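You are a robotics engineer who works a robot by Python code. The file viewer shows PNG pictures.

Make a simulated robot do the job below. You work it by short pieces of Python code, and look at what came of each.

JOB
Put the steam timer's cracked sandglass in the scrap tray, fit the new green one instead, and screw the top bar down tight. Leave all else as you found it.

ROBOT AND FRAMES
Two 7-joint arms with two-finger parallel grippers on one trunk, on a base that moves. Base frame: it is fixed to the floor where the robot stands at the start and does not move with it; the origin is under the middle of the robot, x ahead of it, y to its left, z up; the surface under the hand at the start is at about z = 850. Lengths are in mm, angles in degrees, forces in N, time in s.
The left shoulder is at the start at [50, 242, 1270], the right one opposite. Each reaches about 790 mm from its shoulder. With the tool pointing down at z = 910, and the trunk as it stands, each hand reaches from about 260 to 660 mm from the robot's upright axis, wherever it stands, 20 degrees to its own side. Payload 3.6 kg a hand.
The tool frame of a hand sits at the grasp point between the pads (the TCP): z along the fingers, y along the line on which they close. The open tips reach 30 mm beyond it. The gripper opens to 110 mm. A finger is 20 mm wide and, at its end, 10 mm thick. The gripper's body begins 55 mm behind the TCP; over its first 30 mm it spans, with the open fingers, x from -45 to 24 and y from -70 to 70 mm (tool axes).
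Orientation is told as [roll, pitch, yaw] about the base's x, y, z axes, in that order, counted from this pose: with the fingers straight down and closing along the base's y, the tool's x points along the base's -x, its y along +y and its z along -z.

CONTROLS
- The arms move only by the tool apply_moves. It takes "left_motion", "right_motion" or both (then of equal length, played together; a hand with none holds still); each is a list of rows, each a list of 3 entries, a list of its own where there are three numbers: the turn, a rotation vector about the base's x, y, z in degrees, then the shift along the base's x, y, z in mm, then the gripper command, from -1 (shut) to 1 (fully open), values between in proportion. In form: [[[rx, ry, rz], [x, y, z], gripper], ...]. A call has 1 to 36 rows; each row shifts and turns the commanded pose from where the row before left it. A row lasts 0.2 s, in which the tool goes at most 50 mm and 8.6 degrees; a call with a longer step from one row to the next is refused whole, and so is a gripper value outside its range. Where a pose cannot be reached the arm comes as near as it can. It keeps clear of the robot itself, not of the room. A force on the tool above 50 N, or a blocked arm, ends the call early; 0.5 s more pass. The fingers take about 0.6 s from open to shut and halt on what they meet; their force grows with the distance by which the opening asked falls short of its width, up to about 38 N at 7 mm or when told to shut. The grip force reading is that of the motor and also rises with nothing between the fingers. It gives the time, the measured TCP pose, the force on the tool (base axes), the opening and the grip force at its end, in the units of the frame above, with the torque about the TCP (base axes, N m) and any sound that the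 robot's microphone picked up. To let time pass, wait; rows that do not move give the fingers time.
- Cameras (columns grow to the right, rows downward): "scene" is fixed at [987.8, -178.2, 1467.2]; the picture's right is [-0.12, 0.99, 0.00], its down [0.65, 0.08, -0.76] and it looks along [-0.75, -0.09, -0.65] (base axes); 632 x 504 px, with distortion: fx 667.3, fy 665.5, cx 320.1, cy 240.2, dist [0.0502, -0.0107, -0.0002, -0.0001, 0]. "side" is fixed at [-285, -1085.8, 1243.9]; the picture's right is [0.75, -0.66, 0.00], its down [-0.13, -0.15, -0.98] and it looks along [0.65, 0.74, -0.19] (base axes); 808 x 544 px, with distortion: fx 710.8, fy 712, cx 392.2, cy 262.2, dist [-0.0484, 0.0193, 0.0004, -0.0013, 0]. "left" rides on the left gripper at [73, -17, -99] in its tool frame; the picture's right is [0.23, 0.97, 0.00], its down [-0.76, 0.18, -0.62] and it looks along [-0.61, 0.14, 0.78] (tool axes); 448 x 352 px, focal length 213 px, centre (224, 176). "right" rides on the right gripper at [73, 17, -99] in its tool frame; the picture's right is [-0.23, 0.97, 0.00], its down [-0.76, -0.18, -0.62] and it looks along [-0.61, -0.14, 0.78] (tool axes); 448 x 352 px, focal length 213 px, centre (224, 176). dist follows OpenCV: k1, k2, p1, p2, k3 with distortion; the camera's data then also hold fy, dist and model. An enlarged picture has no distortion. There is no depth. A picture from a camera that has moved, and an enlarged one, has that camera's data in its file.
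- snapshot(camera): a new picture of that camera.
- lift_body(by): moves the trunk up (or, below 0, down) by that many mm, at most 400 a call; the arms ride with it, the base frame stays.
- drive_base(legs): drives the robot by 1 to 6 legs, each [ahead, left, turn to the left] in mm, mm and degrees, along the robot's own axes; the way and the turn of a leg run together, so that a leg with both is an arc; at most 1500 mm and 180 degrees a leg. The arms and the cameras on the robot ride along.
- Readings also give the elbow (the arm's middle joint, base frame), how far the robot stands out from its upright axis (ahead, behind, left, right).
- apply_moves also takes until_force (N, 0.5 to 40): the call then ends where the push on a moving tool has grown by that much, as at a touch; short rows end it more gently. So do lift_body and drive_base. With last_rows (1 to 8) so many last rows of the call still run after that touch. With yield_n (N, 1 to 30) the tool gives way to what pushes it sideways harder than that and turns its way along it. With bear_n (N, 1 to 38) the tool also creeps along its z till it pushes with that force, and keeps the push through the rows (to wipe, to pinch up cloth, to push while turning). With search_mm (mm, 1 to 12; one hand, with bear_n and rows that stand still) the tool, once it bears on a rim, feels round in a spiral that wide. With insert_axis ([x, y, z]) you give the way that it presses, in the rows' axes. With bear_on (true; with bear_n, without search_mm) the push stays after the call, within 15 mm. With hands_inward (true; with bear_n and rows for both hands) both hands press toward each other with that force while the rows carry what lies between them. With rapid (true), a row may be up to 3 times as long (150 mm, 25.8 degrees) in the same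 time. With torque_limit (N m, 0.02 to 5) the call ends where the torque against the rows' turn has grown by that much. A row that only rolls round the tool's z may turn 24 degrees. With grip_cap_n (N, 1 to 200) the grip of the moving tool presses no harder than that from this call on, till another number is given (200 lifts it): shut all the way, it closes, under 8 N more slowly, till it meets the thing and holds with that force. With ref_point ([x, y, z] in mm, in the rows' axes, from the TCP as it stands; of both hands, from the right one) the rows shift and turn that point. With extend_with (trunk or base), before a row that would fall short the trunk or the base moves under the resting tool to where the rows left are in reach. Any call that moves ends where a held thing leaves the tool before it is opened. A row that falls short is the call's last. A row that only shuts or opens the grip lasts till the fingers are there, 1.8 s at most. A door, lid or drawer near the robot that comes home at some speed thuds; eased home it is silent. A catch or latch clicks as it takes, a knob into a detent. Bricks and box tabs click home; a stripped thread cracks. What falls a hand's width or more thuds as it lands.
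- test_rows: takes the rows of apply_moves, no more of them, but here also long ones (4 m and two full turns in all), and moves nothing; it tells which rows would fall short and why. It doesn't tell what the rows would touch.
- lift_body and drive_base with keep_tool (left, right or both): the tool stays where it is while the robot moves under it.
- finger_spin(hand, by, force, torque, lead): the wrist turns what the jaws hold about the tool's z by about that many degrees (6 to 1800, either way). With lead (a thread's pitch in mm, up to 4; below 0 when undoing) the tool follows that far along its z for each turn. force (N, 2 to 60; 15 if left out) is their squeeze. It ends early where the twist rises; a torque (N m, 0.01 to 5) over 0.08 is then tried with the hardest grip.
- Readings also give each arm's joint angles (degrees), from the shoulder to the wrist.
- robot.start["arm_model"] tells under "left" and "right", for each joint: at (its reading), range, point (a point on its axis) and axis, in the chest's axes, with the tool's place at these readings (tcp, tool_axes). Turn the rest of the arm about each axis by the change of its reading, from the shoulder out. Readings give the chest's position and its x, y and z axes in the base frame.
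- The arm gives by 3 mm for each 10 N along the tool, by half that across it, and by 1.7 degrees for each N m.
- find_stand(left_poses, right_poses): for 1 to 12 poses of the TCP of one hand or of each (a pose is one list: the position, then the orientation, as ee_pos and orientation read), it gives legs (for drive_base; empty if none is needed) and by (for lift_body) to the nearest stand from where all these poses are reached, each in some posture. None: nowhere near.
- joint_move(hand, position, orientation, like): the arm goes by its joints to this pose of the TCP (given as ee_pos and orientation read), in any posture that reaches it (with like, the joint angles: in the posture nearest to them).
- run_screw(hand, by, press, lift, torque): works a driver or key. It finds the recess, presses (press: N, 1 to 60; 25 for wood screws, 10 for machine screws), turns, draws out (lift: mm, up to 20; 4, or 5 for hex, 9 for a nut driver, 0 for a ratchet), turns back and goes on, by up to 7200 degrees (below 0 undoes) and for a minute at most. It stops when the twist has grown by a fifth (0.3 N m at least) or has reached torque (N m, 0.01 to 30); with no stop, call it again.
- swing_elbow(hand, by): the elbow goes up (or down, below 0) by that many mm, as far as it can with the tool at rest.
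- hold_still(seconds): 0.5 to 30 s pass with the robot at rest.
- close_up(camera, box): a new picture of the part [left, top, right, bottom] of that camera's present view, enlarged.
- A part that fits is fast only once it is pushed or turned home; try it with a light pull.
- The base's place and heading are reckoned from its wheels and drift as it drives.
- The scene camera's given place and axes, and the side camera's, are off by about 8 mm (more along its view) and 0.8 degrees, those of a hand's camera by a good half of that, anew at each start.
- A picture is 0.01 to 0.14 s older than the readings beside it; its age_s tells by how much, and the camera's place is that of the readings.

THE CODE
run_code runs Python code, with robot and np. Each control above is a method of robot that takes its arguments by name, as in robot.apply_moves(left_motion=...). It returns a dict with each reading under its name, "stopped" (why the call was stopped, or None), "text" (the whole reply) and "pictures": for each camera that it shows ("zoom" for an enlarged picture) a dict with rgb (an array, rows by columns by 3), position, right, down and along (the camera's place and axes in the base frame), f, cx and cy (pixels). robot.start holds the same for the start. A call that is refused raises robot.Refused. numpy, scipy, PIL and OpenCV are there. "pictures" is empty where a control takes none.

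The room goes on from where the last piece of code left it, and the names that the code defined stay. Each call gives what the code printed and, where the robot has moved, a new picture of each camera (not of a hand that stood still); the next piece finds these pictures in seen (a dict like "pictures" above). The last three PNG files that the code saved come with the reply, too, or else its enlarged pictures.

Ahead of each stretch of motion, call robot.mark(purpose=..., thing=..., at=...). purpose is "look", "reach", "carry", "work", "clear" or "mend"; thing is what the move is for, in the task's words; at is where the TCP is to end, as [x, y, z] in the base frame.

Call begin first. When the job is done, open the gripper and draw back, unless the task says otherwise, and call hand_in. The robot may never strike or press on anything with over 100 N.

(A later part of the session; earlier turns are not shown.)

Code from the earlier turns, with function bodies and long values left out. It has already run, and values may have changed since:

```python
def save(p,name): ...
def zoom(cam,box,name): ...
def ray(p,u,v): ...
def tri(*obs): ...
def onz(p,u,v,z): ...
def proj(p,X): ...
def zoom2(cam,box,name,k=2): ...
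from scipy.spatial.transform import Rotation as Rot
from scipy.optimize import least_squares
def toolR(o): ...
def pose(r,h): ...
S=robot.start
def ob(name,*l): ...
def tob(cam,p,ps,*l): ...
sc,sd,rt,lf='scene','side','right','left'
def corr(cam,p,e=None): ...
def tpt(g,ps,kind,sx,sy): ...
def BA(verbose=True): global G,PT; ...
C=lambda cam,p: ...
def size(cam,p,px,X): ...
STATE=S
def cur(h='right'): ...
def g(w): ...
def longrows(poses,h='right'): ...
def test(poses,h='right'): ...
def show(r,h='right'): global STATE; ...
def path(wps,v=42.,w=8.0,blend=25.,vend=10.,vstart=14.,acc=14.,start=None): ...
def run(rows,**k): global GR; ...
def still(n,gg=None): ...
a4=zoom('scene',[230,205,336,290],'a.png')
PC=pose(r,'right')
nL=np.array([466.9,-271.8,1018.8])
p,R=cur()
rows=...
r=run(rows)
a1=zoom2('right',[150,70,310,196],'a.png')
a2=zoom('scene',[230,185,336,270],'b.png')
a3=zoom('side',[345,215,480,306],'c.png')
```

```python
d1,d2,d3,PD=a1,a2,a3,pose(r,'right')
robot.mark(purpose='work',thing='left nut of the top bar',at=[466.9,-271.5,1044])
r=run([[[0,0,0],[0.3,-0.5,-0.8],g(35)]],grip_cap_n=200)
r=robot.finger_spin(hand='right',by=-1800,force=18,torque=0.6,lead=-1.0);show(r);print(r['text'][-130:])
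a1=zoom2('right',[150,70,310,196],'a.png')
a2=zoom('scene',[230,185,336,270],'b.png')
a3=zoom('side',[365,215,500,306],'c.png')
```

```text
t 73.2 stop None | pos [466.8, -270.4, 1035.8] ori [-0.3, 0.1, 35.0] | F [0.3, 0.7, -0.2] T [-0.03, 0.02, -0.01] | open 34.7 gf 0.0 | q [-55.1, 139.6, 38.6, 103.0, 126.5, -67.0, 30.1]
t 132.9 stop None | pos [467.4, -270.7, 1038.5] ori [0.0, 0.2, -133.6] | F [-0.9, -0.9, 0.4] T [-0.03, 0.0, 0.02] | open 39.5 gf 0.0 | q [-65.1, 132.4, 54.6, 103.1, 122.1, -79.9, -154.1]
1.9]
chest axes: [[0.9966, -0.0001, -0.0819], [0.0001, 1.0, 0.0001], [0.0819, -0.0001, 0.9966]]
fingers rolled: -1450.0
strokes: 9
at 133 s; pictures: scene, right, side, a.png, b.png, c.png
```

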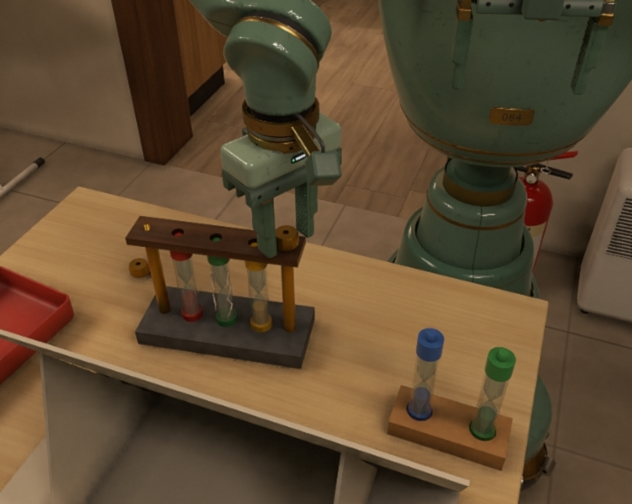

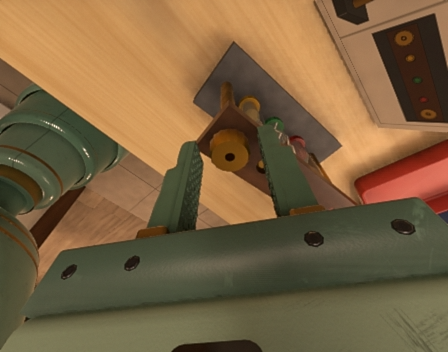

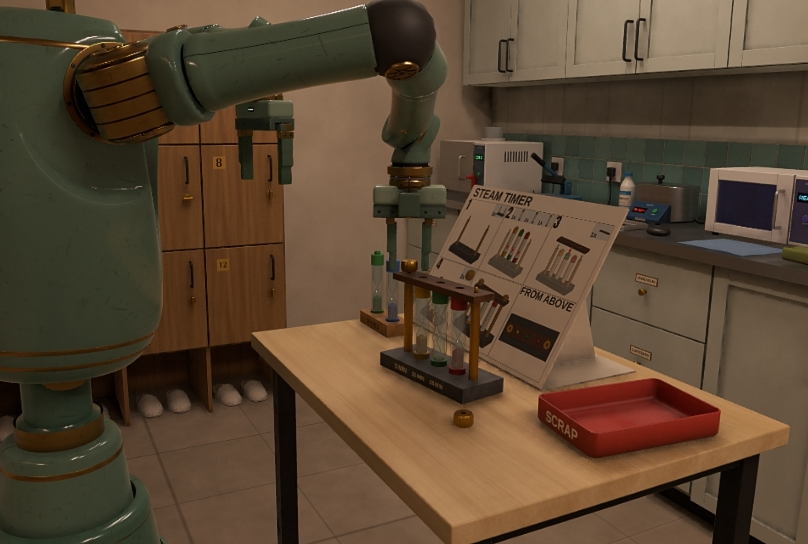

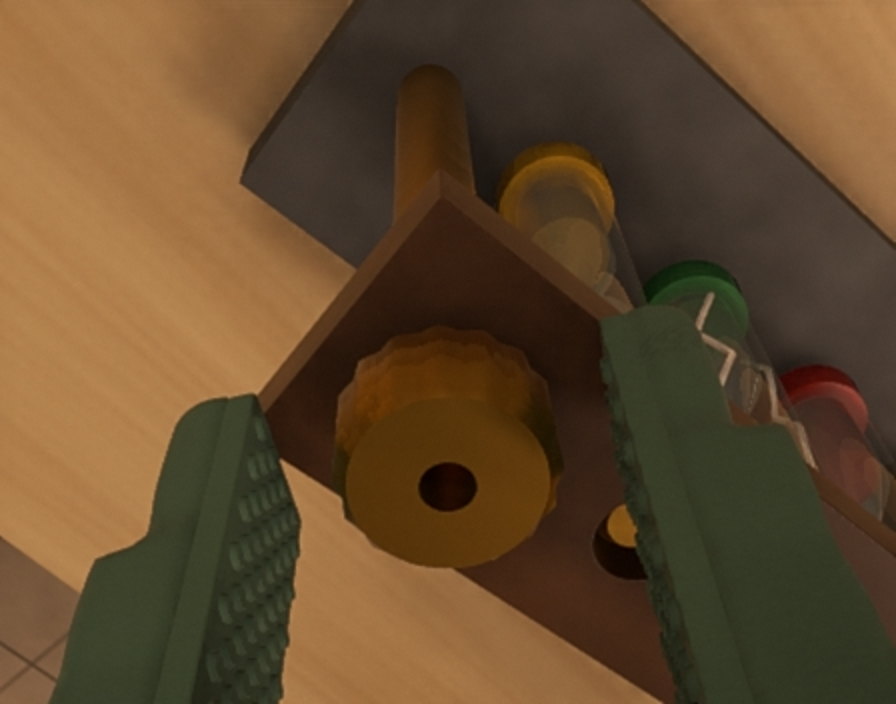

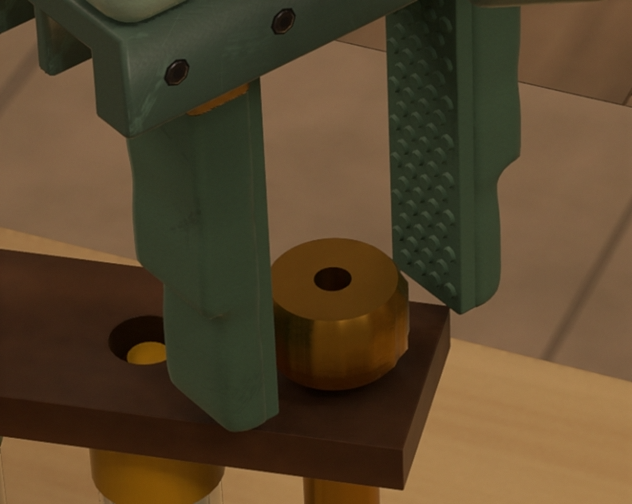

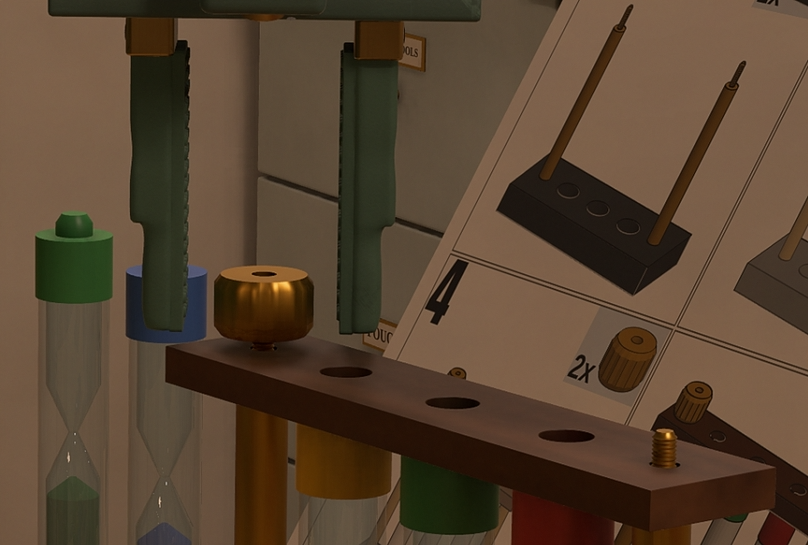

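```python
robot.mark(purpose='work',thing='left nut of the top bar',at=[466.9,-271,1044])
r=robot.finger_spin(hand='right',by=-540,force=15,torque=0.6,lead=-1.0);show(r);print(r['text'][-130:])
a1=zoom2('right',[150,70,310,196],'a.png')
a2=zoom('scene',[230,185,336,270],'b.png')
a3=zoom('side',[365,215,500,306],'c.png')
```

```text
t 144.1 stop it has come off its thread and is still held | pos [468.5, -271.9, 1044.4] ori [-0.1, 0.3, -133.5] | F [0.3, -0.7, -0.5] T [0.04, 0.03, 0.02] | open 24.7 gf 14.0 | q [-62.3, 133.3, 51.5, 103.2, 123.6, -78.1, -155.8]
, 1.0, 0.0002], [0.0822, -0.0002, 0.9966]]
fingers rolled: -180.0
strokes: 2
stopped: it has come off its thread and is still held
at 144 s; pictures: scene, right, side, a.png, b.png, c.png
```

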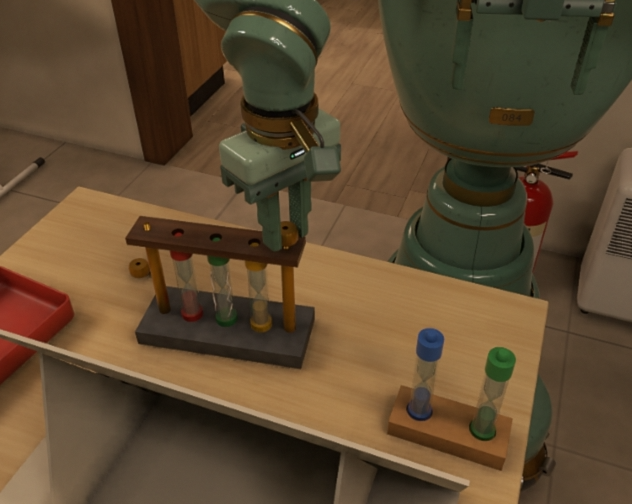

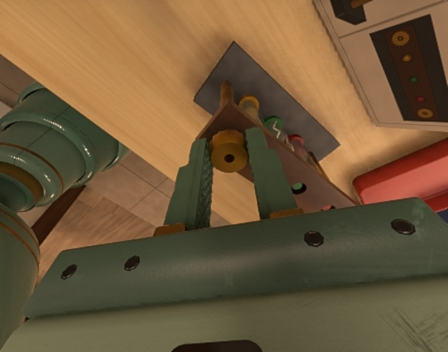

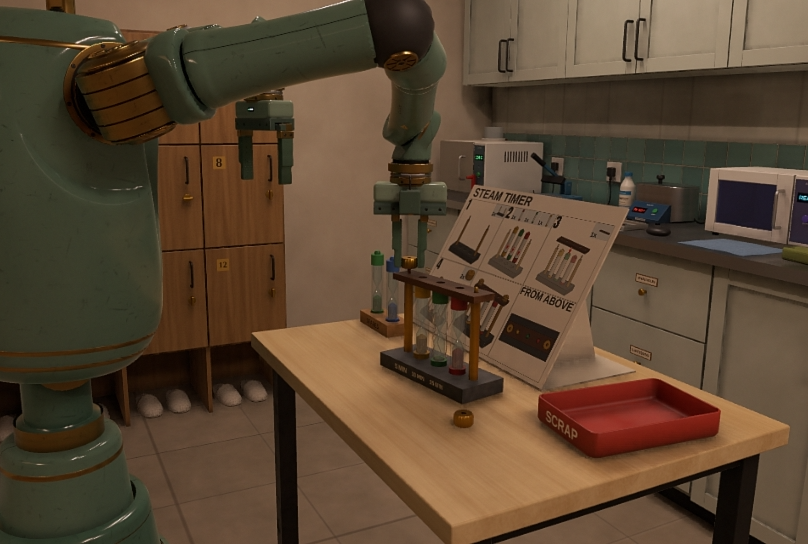

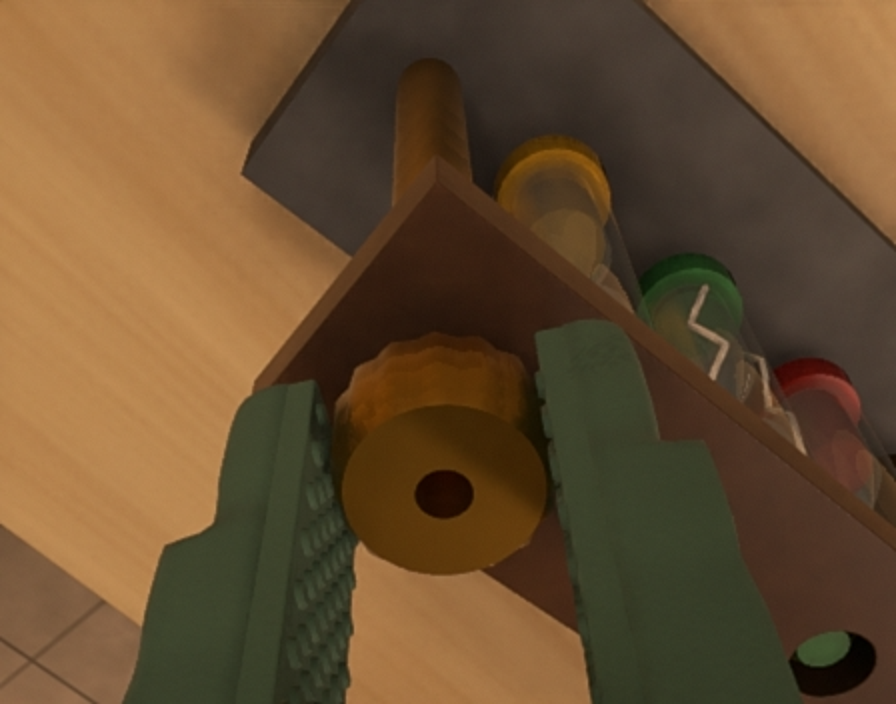

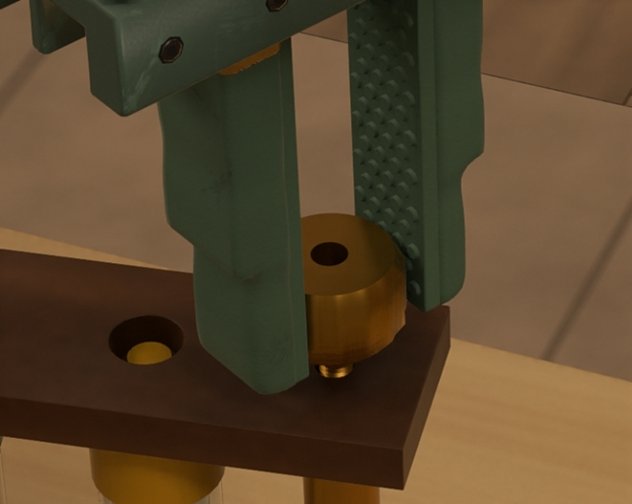

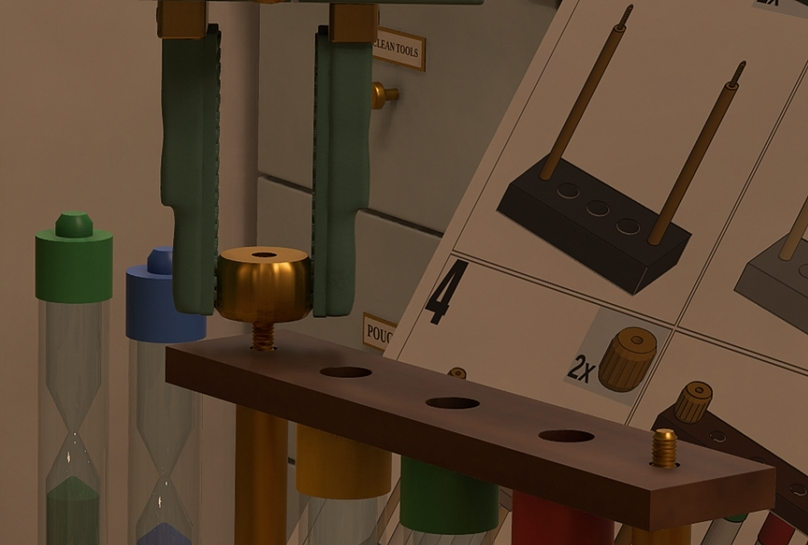

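```python
p,R=cur();GR=-1.0
X,e=tri((C(sc,a2),329,254),(C(sd,a3),264,254));print('nut',X,e,'in tool',R.T@(X-p))
spotL=np.array([358.,-222])
rows=path([([p[0]-.5,p[1]+.5,1075],R,-1),([385,-235,1065],[0,0,160],None),([*spotL,990],[0,0,105],None),([*spotL,888],[0,0,85],None)],vstart=8,blend=18);print(len(rows))
t=robot.test_rows(right_motion=rows);print(t['text'])
if t['text'].startswith('every'):
    robot.mark(purpose='carry',thing='left nut of the top bar',at=[358,-222,882])
    r=run(rows,grip_cap_n=15)
    if not r['stopped']:
        dz=(881.5-cur()[0][2])/4
        r=run([[[0,0,0],[0,0,dz],-1]]*4,until_force=3)
    a3=zoom('side',[270,290,405,381],'c.png')
    a2=zoom('scene',[290,230,396,315],'b.png')
```

```text
nut [ 466.2 -271.5 1028.2] [0.1, 0.1] in tool [-1.37787066 -1.91543781 16.19637523]
22
right hand would fall short: row 21, 22 (row 21: joint 1, 2 at its end (1 is at the shoulder); short by 22.0 mm and 4.0 degrees; another posture of the arm reaches the last pose; with extend_with the robot looks for a place from which the rows are in reach)
at 144 s; pictures: scene, side
```

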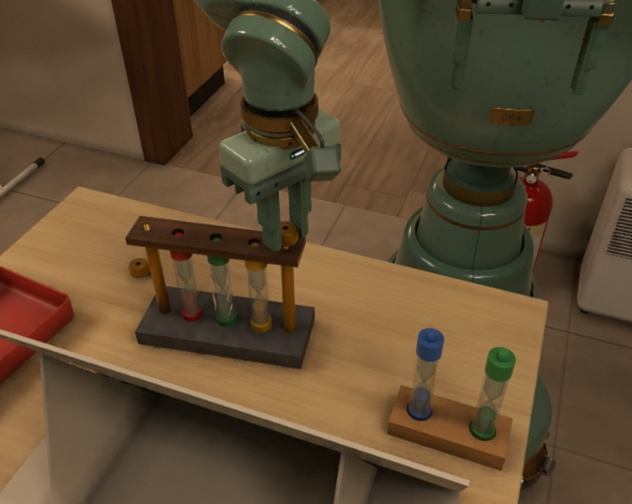

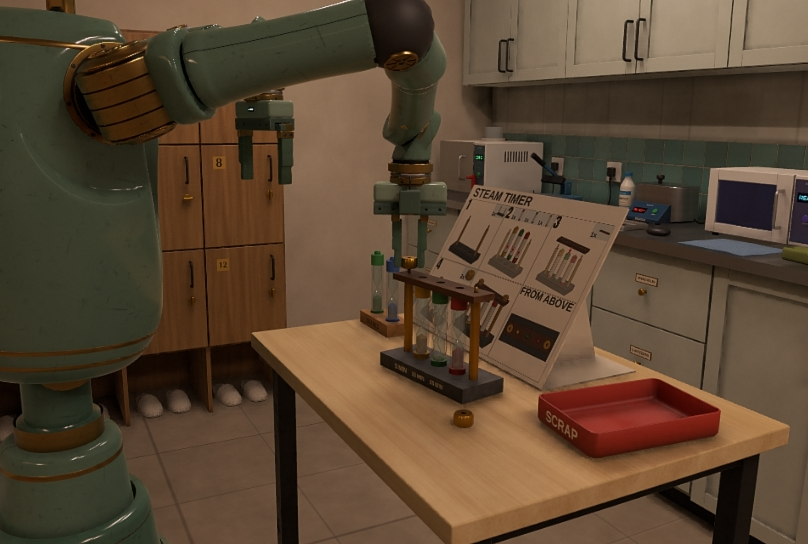

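```python
up=([468,-272,1075],[0,0,226]);mid=([400,-300,1065],[0,0,150])
for sp in [(358,-300),(358,-350),(360,-440),(320,-480),(330,-540)]:
    print(sp);test([up,mid,([*sp,1000],[0,0,85]),([*sp,882],[0,0,85])])
print('spare')
for yw in (85,40,0):
    test([up,([461,-349,1160],[0,0,85]),([582,-55,1060],[0,0,yw]),([582,-55,995],[0,0,yw]),([582,-55,1150],[0,0,yw])])
AM=S['arm_model']['right']
def fk(q,st=None):
    st=st or STATE
    Rr=np.eye(3);t=np.zeros(3);pts=[]
    for i in range(7):
        pts.append(Rr@np.array(AM['point'][i])+t)
        ax=np.array(AM['axis'][i]);ax/=np.linalg.norm(ax);pt=np.array(AM['point'][i])
        Ri=Rot.from_rotvec(ax*np.radians(q[i]-AM['at'][i])).as_matrix()
        t=t+Rr@(pt-Ri@pt);Rr=Rr@Ri
    Cx=np.array(st['chest axes']).T;cp=np.array(st['chest position'])
    return cp+Cx@(Rr@np.array(AM['tcp'])+t),Cx@Rr@np.array(AM['tool_axes']).T,[cp+Cx@x for x in pts]
pp,RR,pts=fk(STATE['right_joint angles']);print(pp,cur()[0],np.round(RR-cur()[1],3),pts[3],STATE['right_elbow'])
lo,hi=np.array(AM['range']).T
def ik(pos,o,q0,wt=.01):
    Rt=toolR(o) if np.shape(o)==(3,) else o
    def f(q):
        a,b,_=fk(q);return np.r_[a-pos,np.degrees(Rot.from_matrix(b@Rt.T).as_rotvec())*4,wt*(q-q0)]
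    s=least_squares(f,np.clip(q0,lo+2.1,hi-2.1),bounds=(lo+2,hi-2));return s.x.round(1),np.linalg.norm(s.fun[:6]).round(1),fk(s.x)[2][3].round()
for q0 in (STATE['right_joint angles'],[100,30,-90,80,120,-80,0],[60,20,-40,80,150,-100,0]):
    for pos in ([582,-55,995],[461,-349,1005],[358,-222,882]):
        print(pos,ik(np.array(pos),[0,0,85],np.array(q0,float)))
```

```text
(358, -300)
every row is in reach
(358, -350)
every row is in reach
(360, -440)
every row is in reach
(320, -480)
every row is in reach
(330, -540)
every row is in reach
spare
right hand would fall short: row 3, 4, 5 (row 3: joint 1, 2 at its end (1 is at the shoulder); short by 160.0 mm and 0.0 degrees; another posture of the arm reaches the last pose; with extend_with the robot looks for a place from which the rows are in reach)
right hand would fall short: row 3, 4, 5 (row 3: joint 1, 2 at its end (1 is at the shoulder); short by 160.0 mm and 21.0 degrees; another posture of the arm reaches the last pose; with extend_with the robot looks for a place from which the rows are in reach)
right hand would fall short: row 3, 4, 5 (row 3: joint 1, 2 at its end (1 is at the shoulder); short by 158.0 mm and 40.0 degrees; another posture of the arm reaches the last pose; with extend_with the robot looks for a place from which the rows are in reach)
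[ 465.61578981 -269.83953651 1043.11025336] [ 468.5 -271.9 1044.4] [[-0.002  0.002 -0.002]
 [ 0.002  0.002 -0.002]
 [-0.003 -0.     0.   ]] [ 268.6777732  -451.76423732 1343.69537052] [269.0, -451.5, 1343.7]
[582, -55, 995] (array([-64. , 145. ,  52.9, 101.6, 114.5, -51.8, -12. ]), np.float64(150.4), array([ 306., -400., 1352.]))
[461, -349, 1005] (array([-48. , 145. ,  13.2,  99.6, 137.8, -46.4, -47. ]), np.float64(0.0), array([ 273., -414., 1405.]))
[358, -222, 882] (array([-64. , 145. ,  23.2, 121.6,  82.9, -36.7,   9.2]), np.float64(39.0), array([ 303., -410., 1341.]))
[582, -55, 995] (array([ 89.2,   4.2, -98.6,  48.9, 120.6, -95.4, -11.3]), np.float64(0.0), array([ 361., -235., 1236.]))
[461, -349, 1005] (array([  92.7,   61.5, -101.1,   99.6,  114.5,  -92.6,  -18.9]), np.float64(0.0), array([ 223., -501., 1259.]))
[358, -222, 882] (array([  77.9,   50.3, -109.5,  116.2,   86.6,  -78.9,   10.5]), np.float64(0.0), array([ 258., -463., 1197.]))
[582, -55, 995] (array([  78.2,    3.3,  -72. ,   48.9,  102.8, -111.5,   -6. ]), np.float64(0.0), array([ 352., -231., 1190.]))
[461, -349, 1005] (array([  53.6,   55.6,  -47.7,   99.6,  112.4, -123.7,   -8. ]), np.float64(0.0), array([ 209., -486., 1157.]))
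[358, -222, 882] (array([  36.1,   47.1,  -57.8,  116.2,   87.3, -112. ,    8.7]), np.float64(0.0), array([ 183., -452., 1082.]))
at 144 s; pictures: scene, side
```

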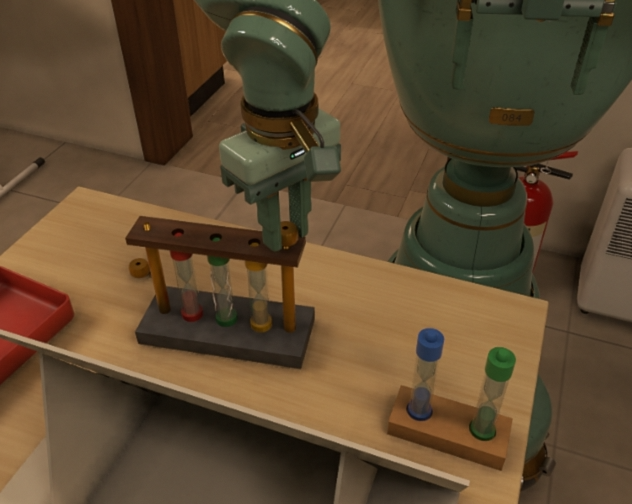

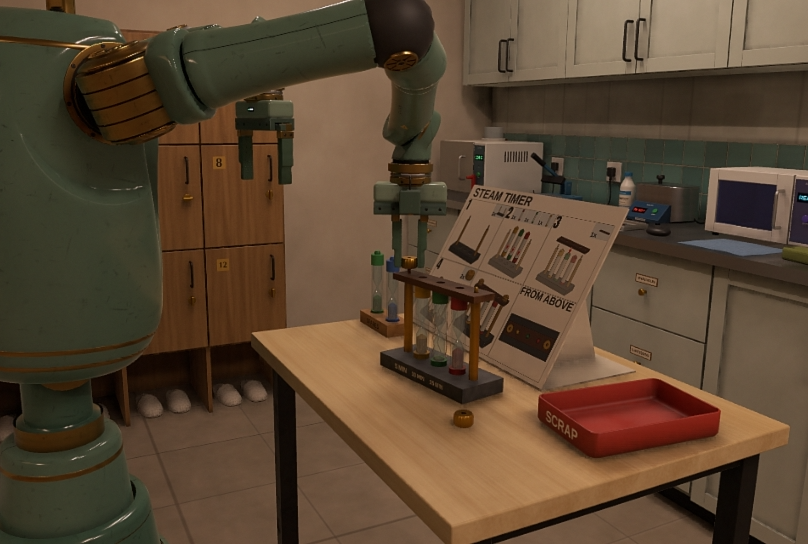

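```python
p,R=cur();GR=-1.0
spotL=np.array([312.,-512])
rows=path([([p[0]-.5,p[1]+.5,1078],R,-1),([360,-410,1062],[0,0,160],None),([*spotL,975],[0,0,105],None),([*spotL,887],[0,0,85],None)],vstart=8,blend=22);print(len(rows))
t=robot.test_rows(right_motion=rows);print(t['text'])
if t['text'].startswith('every'):
    robot.mark(purpose='carry',thing='left nut of the top bar',at=[312,-512,882])
    r=run(rows,grip_cap_n=15)
    if not r['stopped']:
        dz=(881.3-cur()[0][2])/4
        r=run([[[0,0,0],[0,0,dz],-1]]*4,until_force=3)
    a3=zoom('side',[380,360,515,451],'c.png')
    a2=zoom('scene',[80,190,186,275],'b.png')
```

```text
22
every row is in reach
t 148.8 stop None | pos [311.1, -511.4, 887.3] ori [0.1, -0.2, 85.2] | F [-1.0, 0.1, 0.0] T [0.01, 0.01, 0.01] | open 24.7 gf 14.2 | q [-18.7, 74.0, 0.5, 102.1, 94.1, -84.1, -48.8]
t 150.1 stop None | pos [310.2, -510.4, 880.8] ori [0.1, -0.2, 85.3] | F [0.1, 0.2, -0.1] T [0.01, 0.02, -0.03] | open 24.7 gf 14.6 | q [-17.4, 73.0, -0.9, 101.4, 93.2, -84.1, -49.3]
at 150 s; pictures: scene, right, side, c.png, b.png
```

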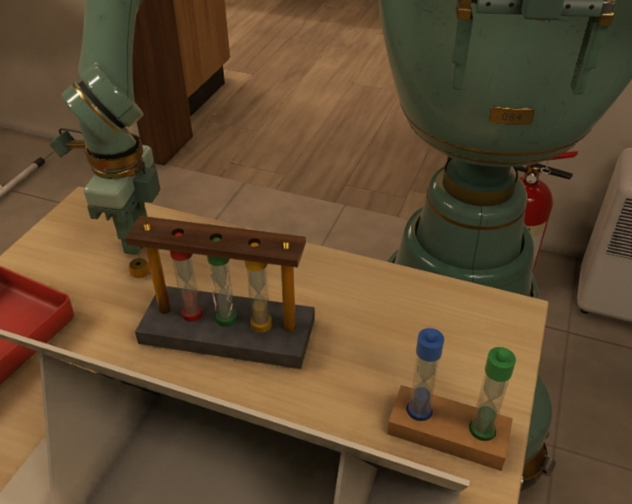

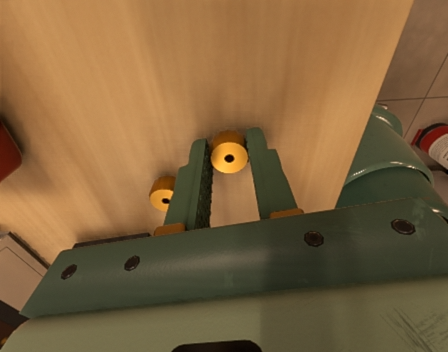

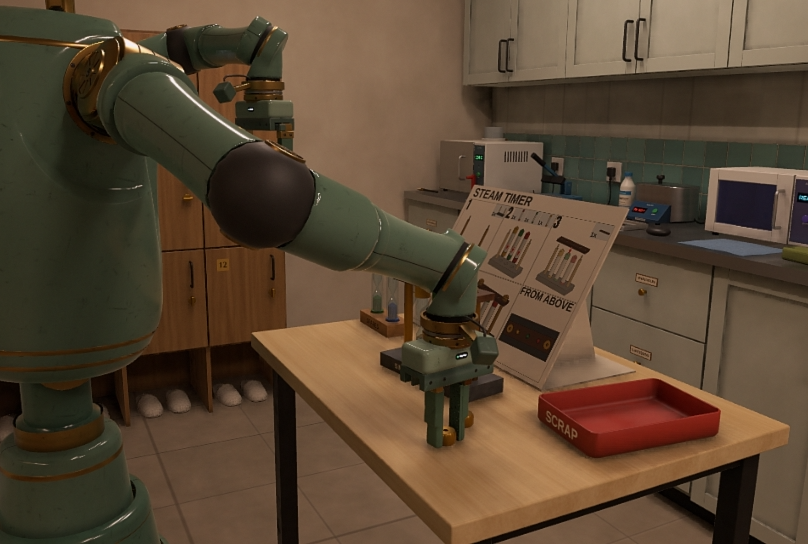

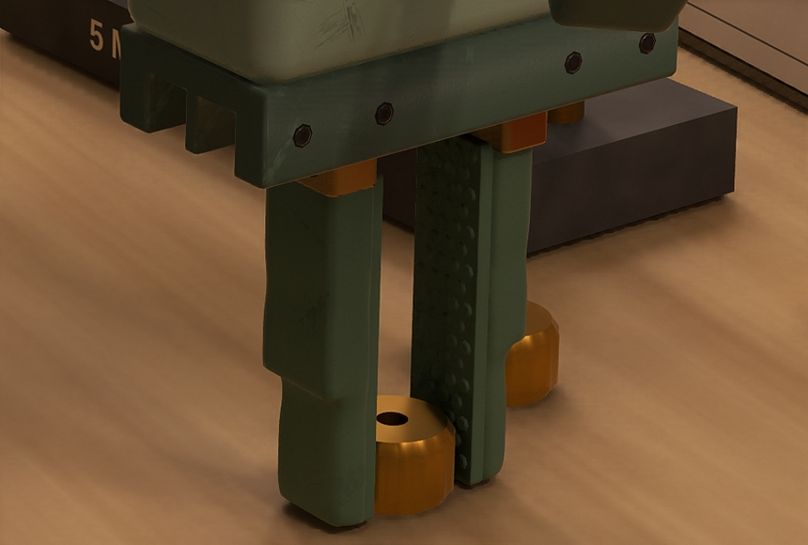

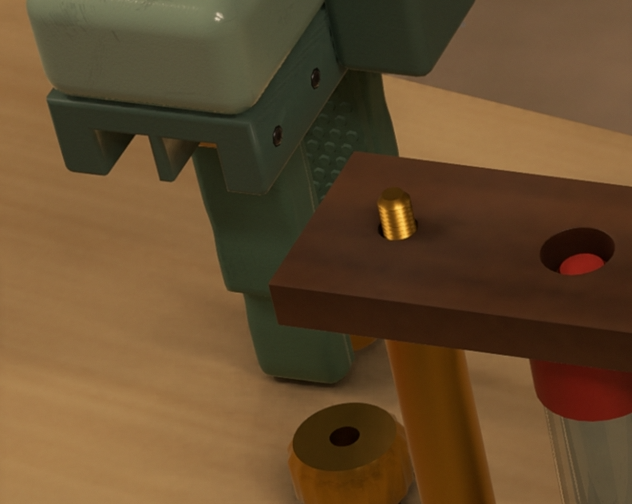

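```python
putL=pose(r,'right')
print('nutR on table',onz(C(sc,a2),344,436,866),'nutL',onz(C(sd,a3),392,418,866))
p,R=cur()
robot.mark(purpose='clear',thing='left nut of the top bar',at=[float(x) for x in p])
r=run(still(1,g(40)))
bc=np.array([459.3,-349.0])
robot.mark(purpose='reach',thing='top bar',at=[459.3,-349,1024])
p,R=cur()
rows=path([([p[0],p[1],925],R,None),([365,-440,1050],[0,0,85],g(50)),([*bc,1075],[0,0,85],g(58)),([*bc,1025],None,None)],blend=20);print(len(rows))
t=robot.test_rows(right_motion=rows);print(t['text'])
if t['text'].startswith('every'):
    r=run(rows)
    a1=zoom2('right',[90,0,370,220],'a.png')
    a2=zoom('scene',[120,170,315,290],'b.png')
    a3=zoom('side',[380,235,515,326],'c.png')
```

```text
nutR on table [ 367.5 -489.1  866. ] nutL [ 311.7 -510.1  866. ]
t 150.8 stop None | pos [310.3, -511.5, 880.7] ori [0.1, -0.2, 85.3] | F [-0.5, -0.3, -0.7] T [0.02, 0.0, 0.01] | open 39.7 gf 0.0 | q [-17.6, 73.1, -0.7, 101.3, 93.3, -84.0, -49.4]
12
every row is in reach
t 153.6 stop None | pos [458.4, -347.0, 1025.6] ori [0.1, 0.0, 84.5] | F [0.2, -0.2, 0.4] T [-0.03, 0.01, 0.01] | open 56.7 gf 0.0 | q [-53.3, 130.1, 33.4, 101.0, 125.4, -67.5, -30.2]
at 154 s; pictures: scene, right, side, a.png, b.png, c.png
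```

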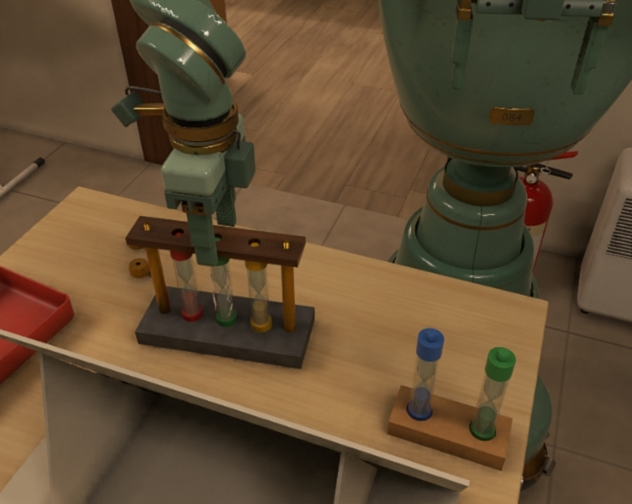

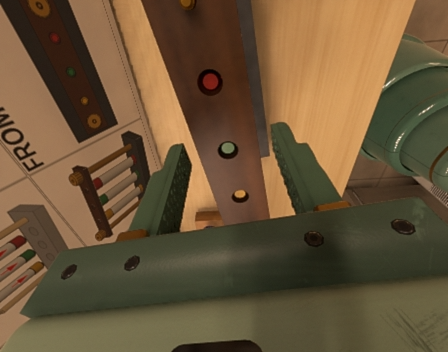

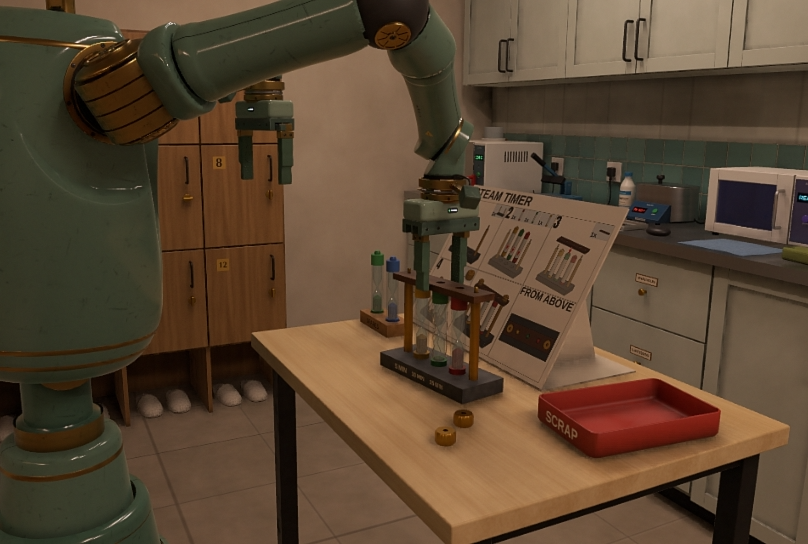

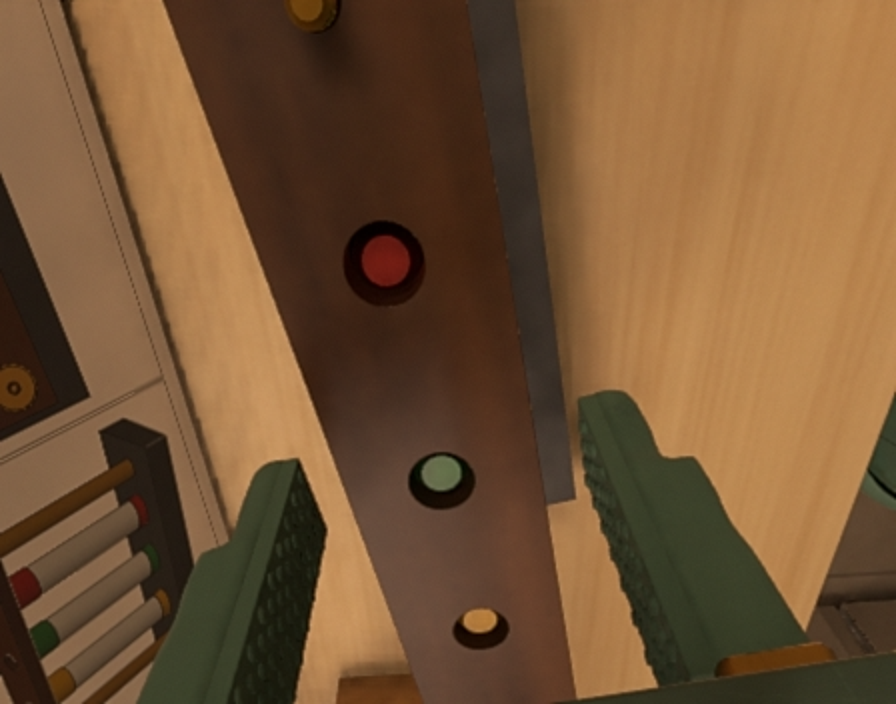

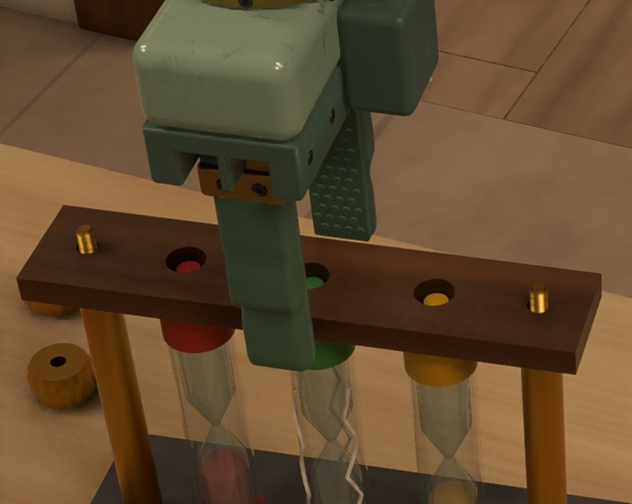

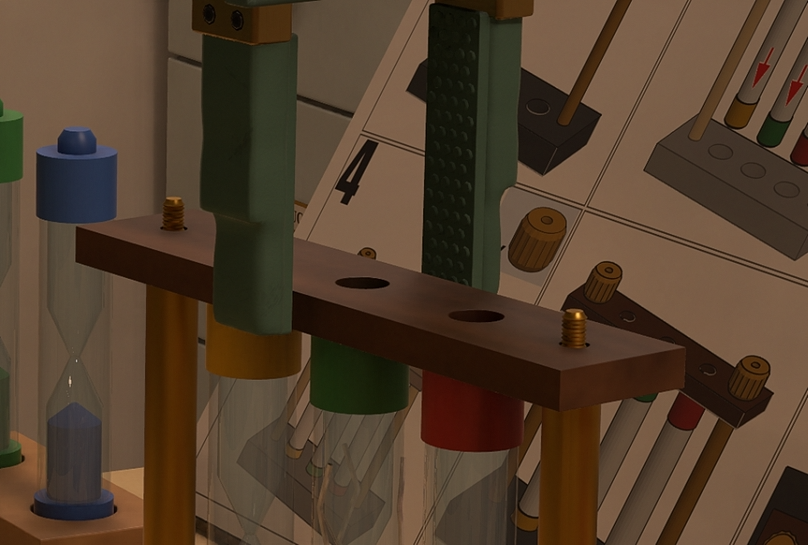

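```python
e1,e2,e3,PE=a1,a2,a3,pose(r,'right')
def intool(X,ps=None):
    p,R=(cur() if ps is None else ps[:2]);return (R.T@(np.array(X)-p)).round(2)
def onz(p,u,v,z):
    o,d=ray(p,u,v);return (o+d*(z-o[2])/d[2]).round(2)
print('studR top',tri((C(sc,a2),84,228),(C(sd,a3),574,311)),'studL top',tri((C(sc,a2),540,287),(C(sd,a3),173,198)))
print('hR',tri((C(sc,a2),186,260),(C(sd,a3),476,316)),'hY',onz(C(sc,a2),434,292,1002.5))
for n,uv in [('hR',(384,263)),('hG',(441.5,480.5)),('hY',(481,628)),('edge',(163,0)),('edge',(422,703)),('edge',(469,0)),('edge',(578,698))]:
    X=onz(C(rt,a1),*uv,1002.4);print(n,X,intool(X))
X=onz(C(rt,a1),308,6,1010);print(X,intool(X))
```

```text
studR top (array([ 452.7, -426.4, 1010.5]), [0.1, 0.1]) studL top (array([ 466.7, -270.4, 1010.9]), [0.2, 0.2])
hR (array([ 456. , -391.7, 1002.4]), [0.1, 0.1]) hY [ 463.08 -306.26 1002.5 ]
hR [ 455.84 -390.38 1002.4 ] [43.43 -1.65 23.2 ]
hG [ 459.64 -347.4  1002.4 ] [ 0.28 -1.31 23.2 ]
hY [ 463.28 -304.86 1002.4 ] [-42.41  -0.86  23.2 ]
edge [ 472.19 -431.3  1002.4 ] [ 82.59 -21.85  23.16]
edge [ 485.68 -283.42 1002.4 ] [-65.9  -21.1   23.16]
edge [ 432.96 -418.21 1002.4 ] [73.32 18.46 23.23]
edge [ 445.85 -271.88 1002.4 ] [-73.57  19.65  23.23]
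[ 452.99 -424.09 1010.  ] [77.25 -2.03 15.6 ]
at 154 s; pictures: none, as the robot has not moved
```

```python
r=run([[[0,0,0.5],[1.3,-0.8,-1.8],g(48)]]+still(1,-1)+still(2,-1),grip_cap_n=25)
print(r.get('right_mean force'))
a1=zoom2('right',[90,0,370,220],'a.png')
a3=zoom('side',[380,235,515,326],'c.png')
```

```text
t 155.0 stop None | pos [459.3, -349.5, 1023.7] ori [-0.1, -0.1, 85.4] | F [-0.7, -1.1, -0.1] T [-0.04, 0.06, 0.0] | open 39.6 gf 22.2 | q [-53.6, 129.9, 33.6, 100.7, 125.1, -67.2, -31.2]
[-1.3, 0.03, 0.0]
at 155 s; pictures: scene, right, side, a.png, c.png
```

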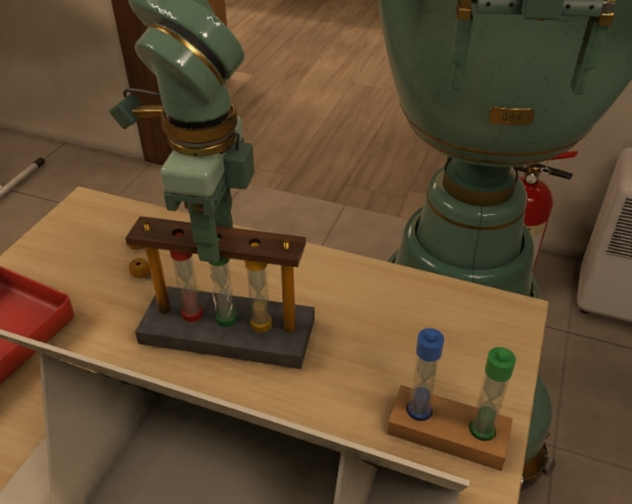

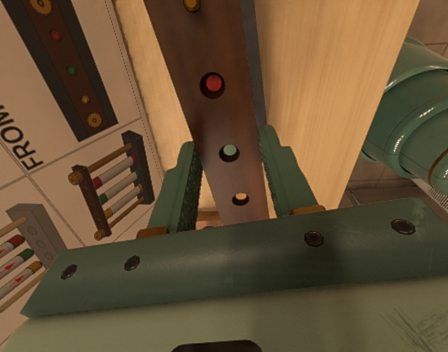

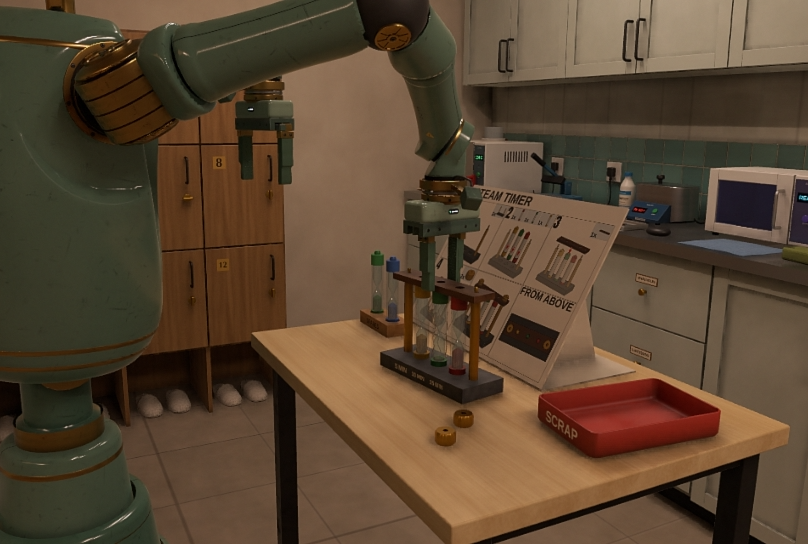

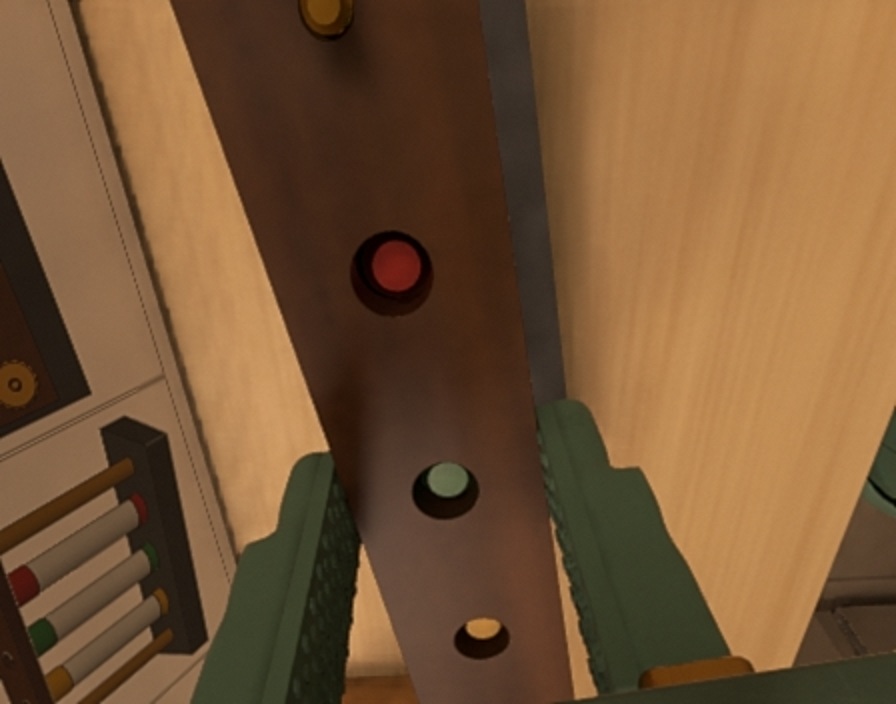

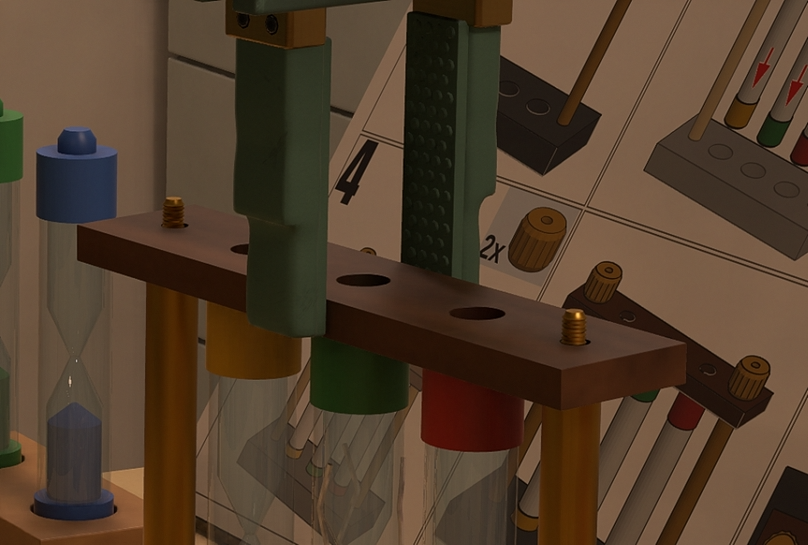

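```python
barPick=pose(r,'right');g1,g3=a1,a3
robot.mark(purpose='carry',thing='top bar',at=[345,-355,881])
r=run([[[0,0,0],[0,0,d],-1] for d in (2,4,5,5,5,5)],until_force=7)
h1=zoom2('right',[90,0,370,220],'a.png');h3=zoom('side',[380,235,515,326],'c.png');h2=zoom('scene',[120,170,315,290],'b.png');PH=pose(r,'right')
if not r['stopped']:
    p,R=cur()
    rows=path([([p[0],p[1],1075],R,-1),([350,-355,1070],None,None),([345,-355,1000],None,None),([345,-355,887],None,None)],blend=18)
    t=robot.test_rows(right_motion=rows);print(t['text'])
    if t['text'].startswith('every'):
        r=run(rows)
        if not r['stopped']:
            dz=(879.5-cur()[0][2])/5
            r=run([[[0,0,0],[0,0,dz],-1]]*5,until_force=3)
        a3=zoom('side',[310,320,490,441],'d.png')
```

```text
t 156.6 stop None | pos [460.7, -350.4, 1049.2] ori [-0.2, -0.1, 85.4] | F [0.0, -0.4, -1.3] T [-0.02, -0.01, -0.02] | open 39.6 gf 21.9 | q [-49.7, 129.4, 33.4, 101.3, 128.2, -70.7, -31.1]
every row is in reach
t 159.0 stop None | pos [344.3, -354.8, 887.6] ori [-0.2, -0.1, 85.4] | F [-0.4, -0.5, -0.7] T [0.0, 0.01, -0.02] | open 39.6 gf 22.8 | q [-64.4, 126.3, 19.2, 115.6, 86.3, -42.5, -13.0]
t 160.8 stop stopped in row 5 (right hand): the force on the tool changed by as much as was asked; the commanded pose now lies on the row's line, as far along as the tool got | pos [345.7, -354.8, 881.2] ori [-0.2, -0.1, 85.4] | F [0.2, -0.7, -0.4] T [0.0, 0.01, -0.04] | open 39.6 gf 22.6 | q [-65.2, 129.4, 17.1, 114.4, 85.1, -38.4, -12.3]
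at 161 s; pictures: scene, right, side, c.png, b.png, d.png
```

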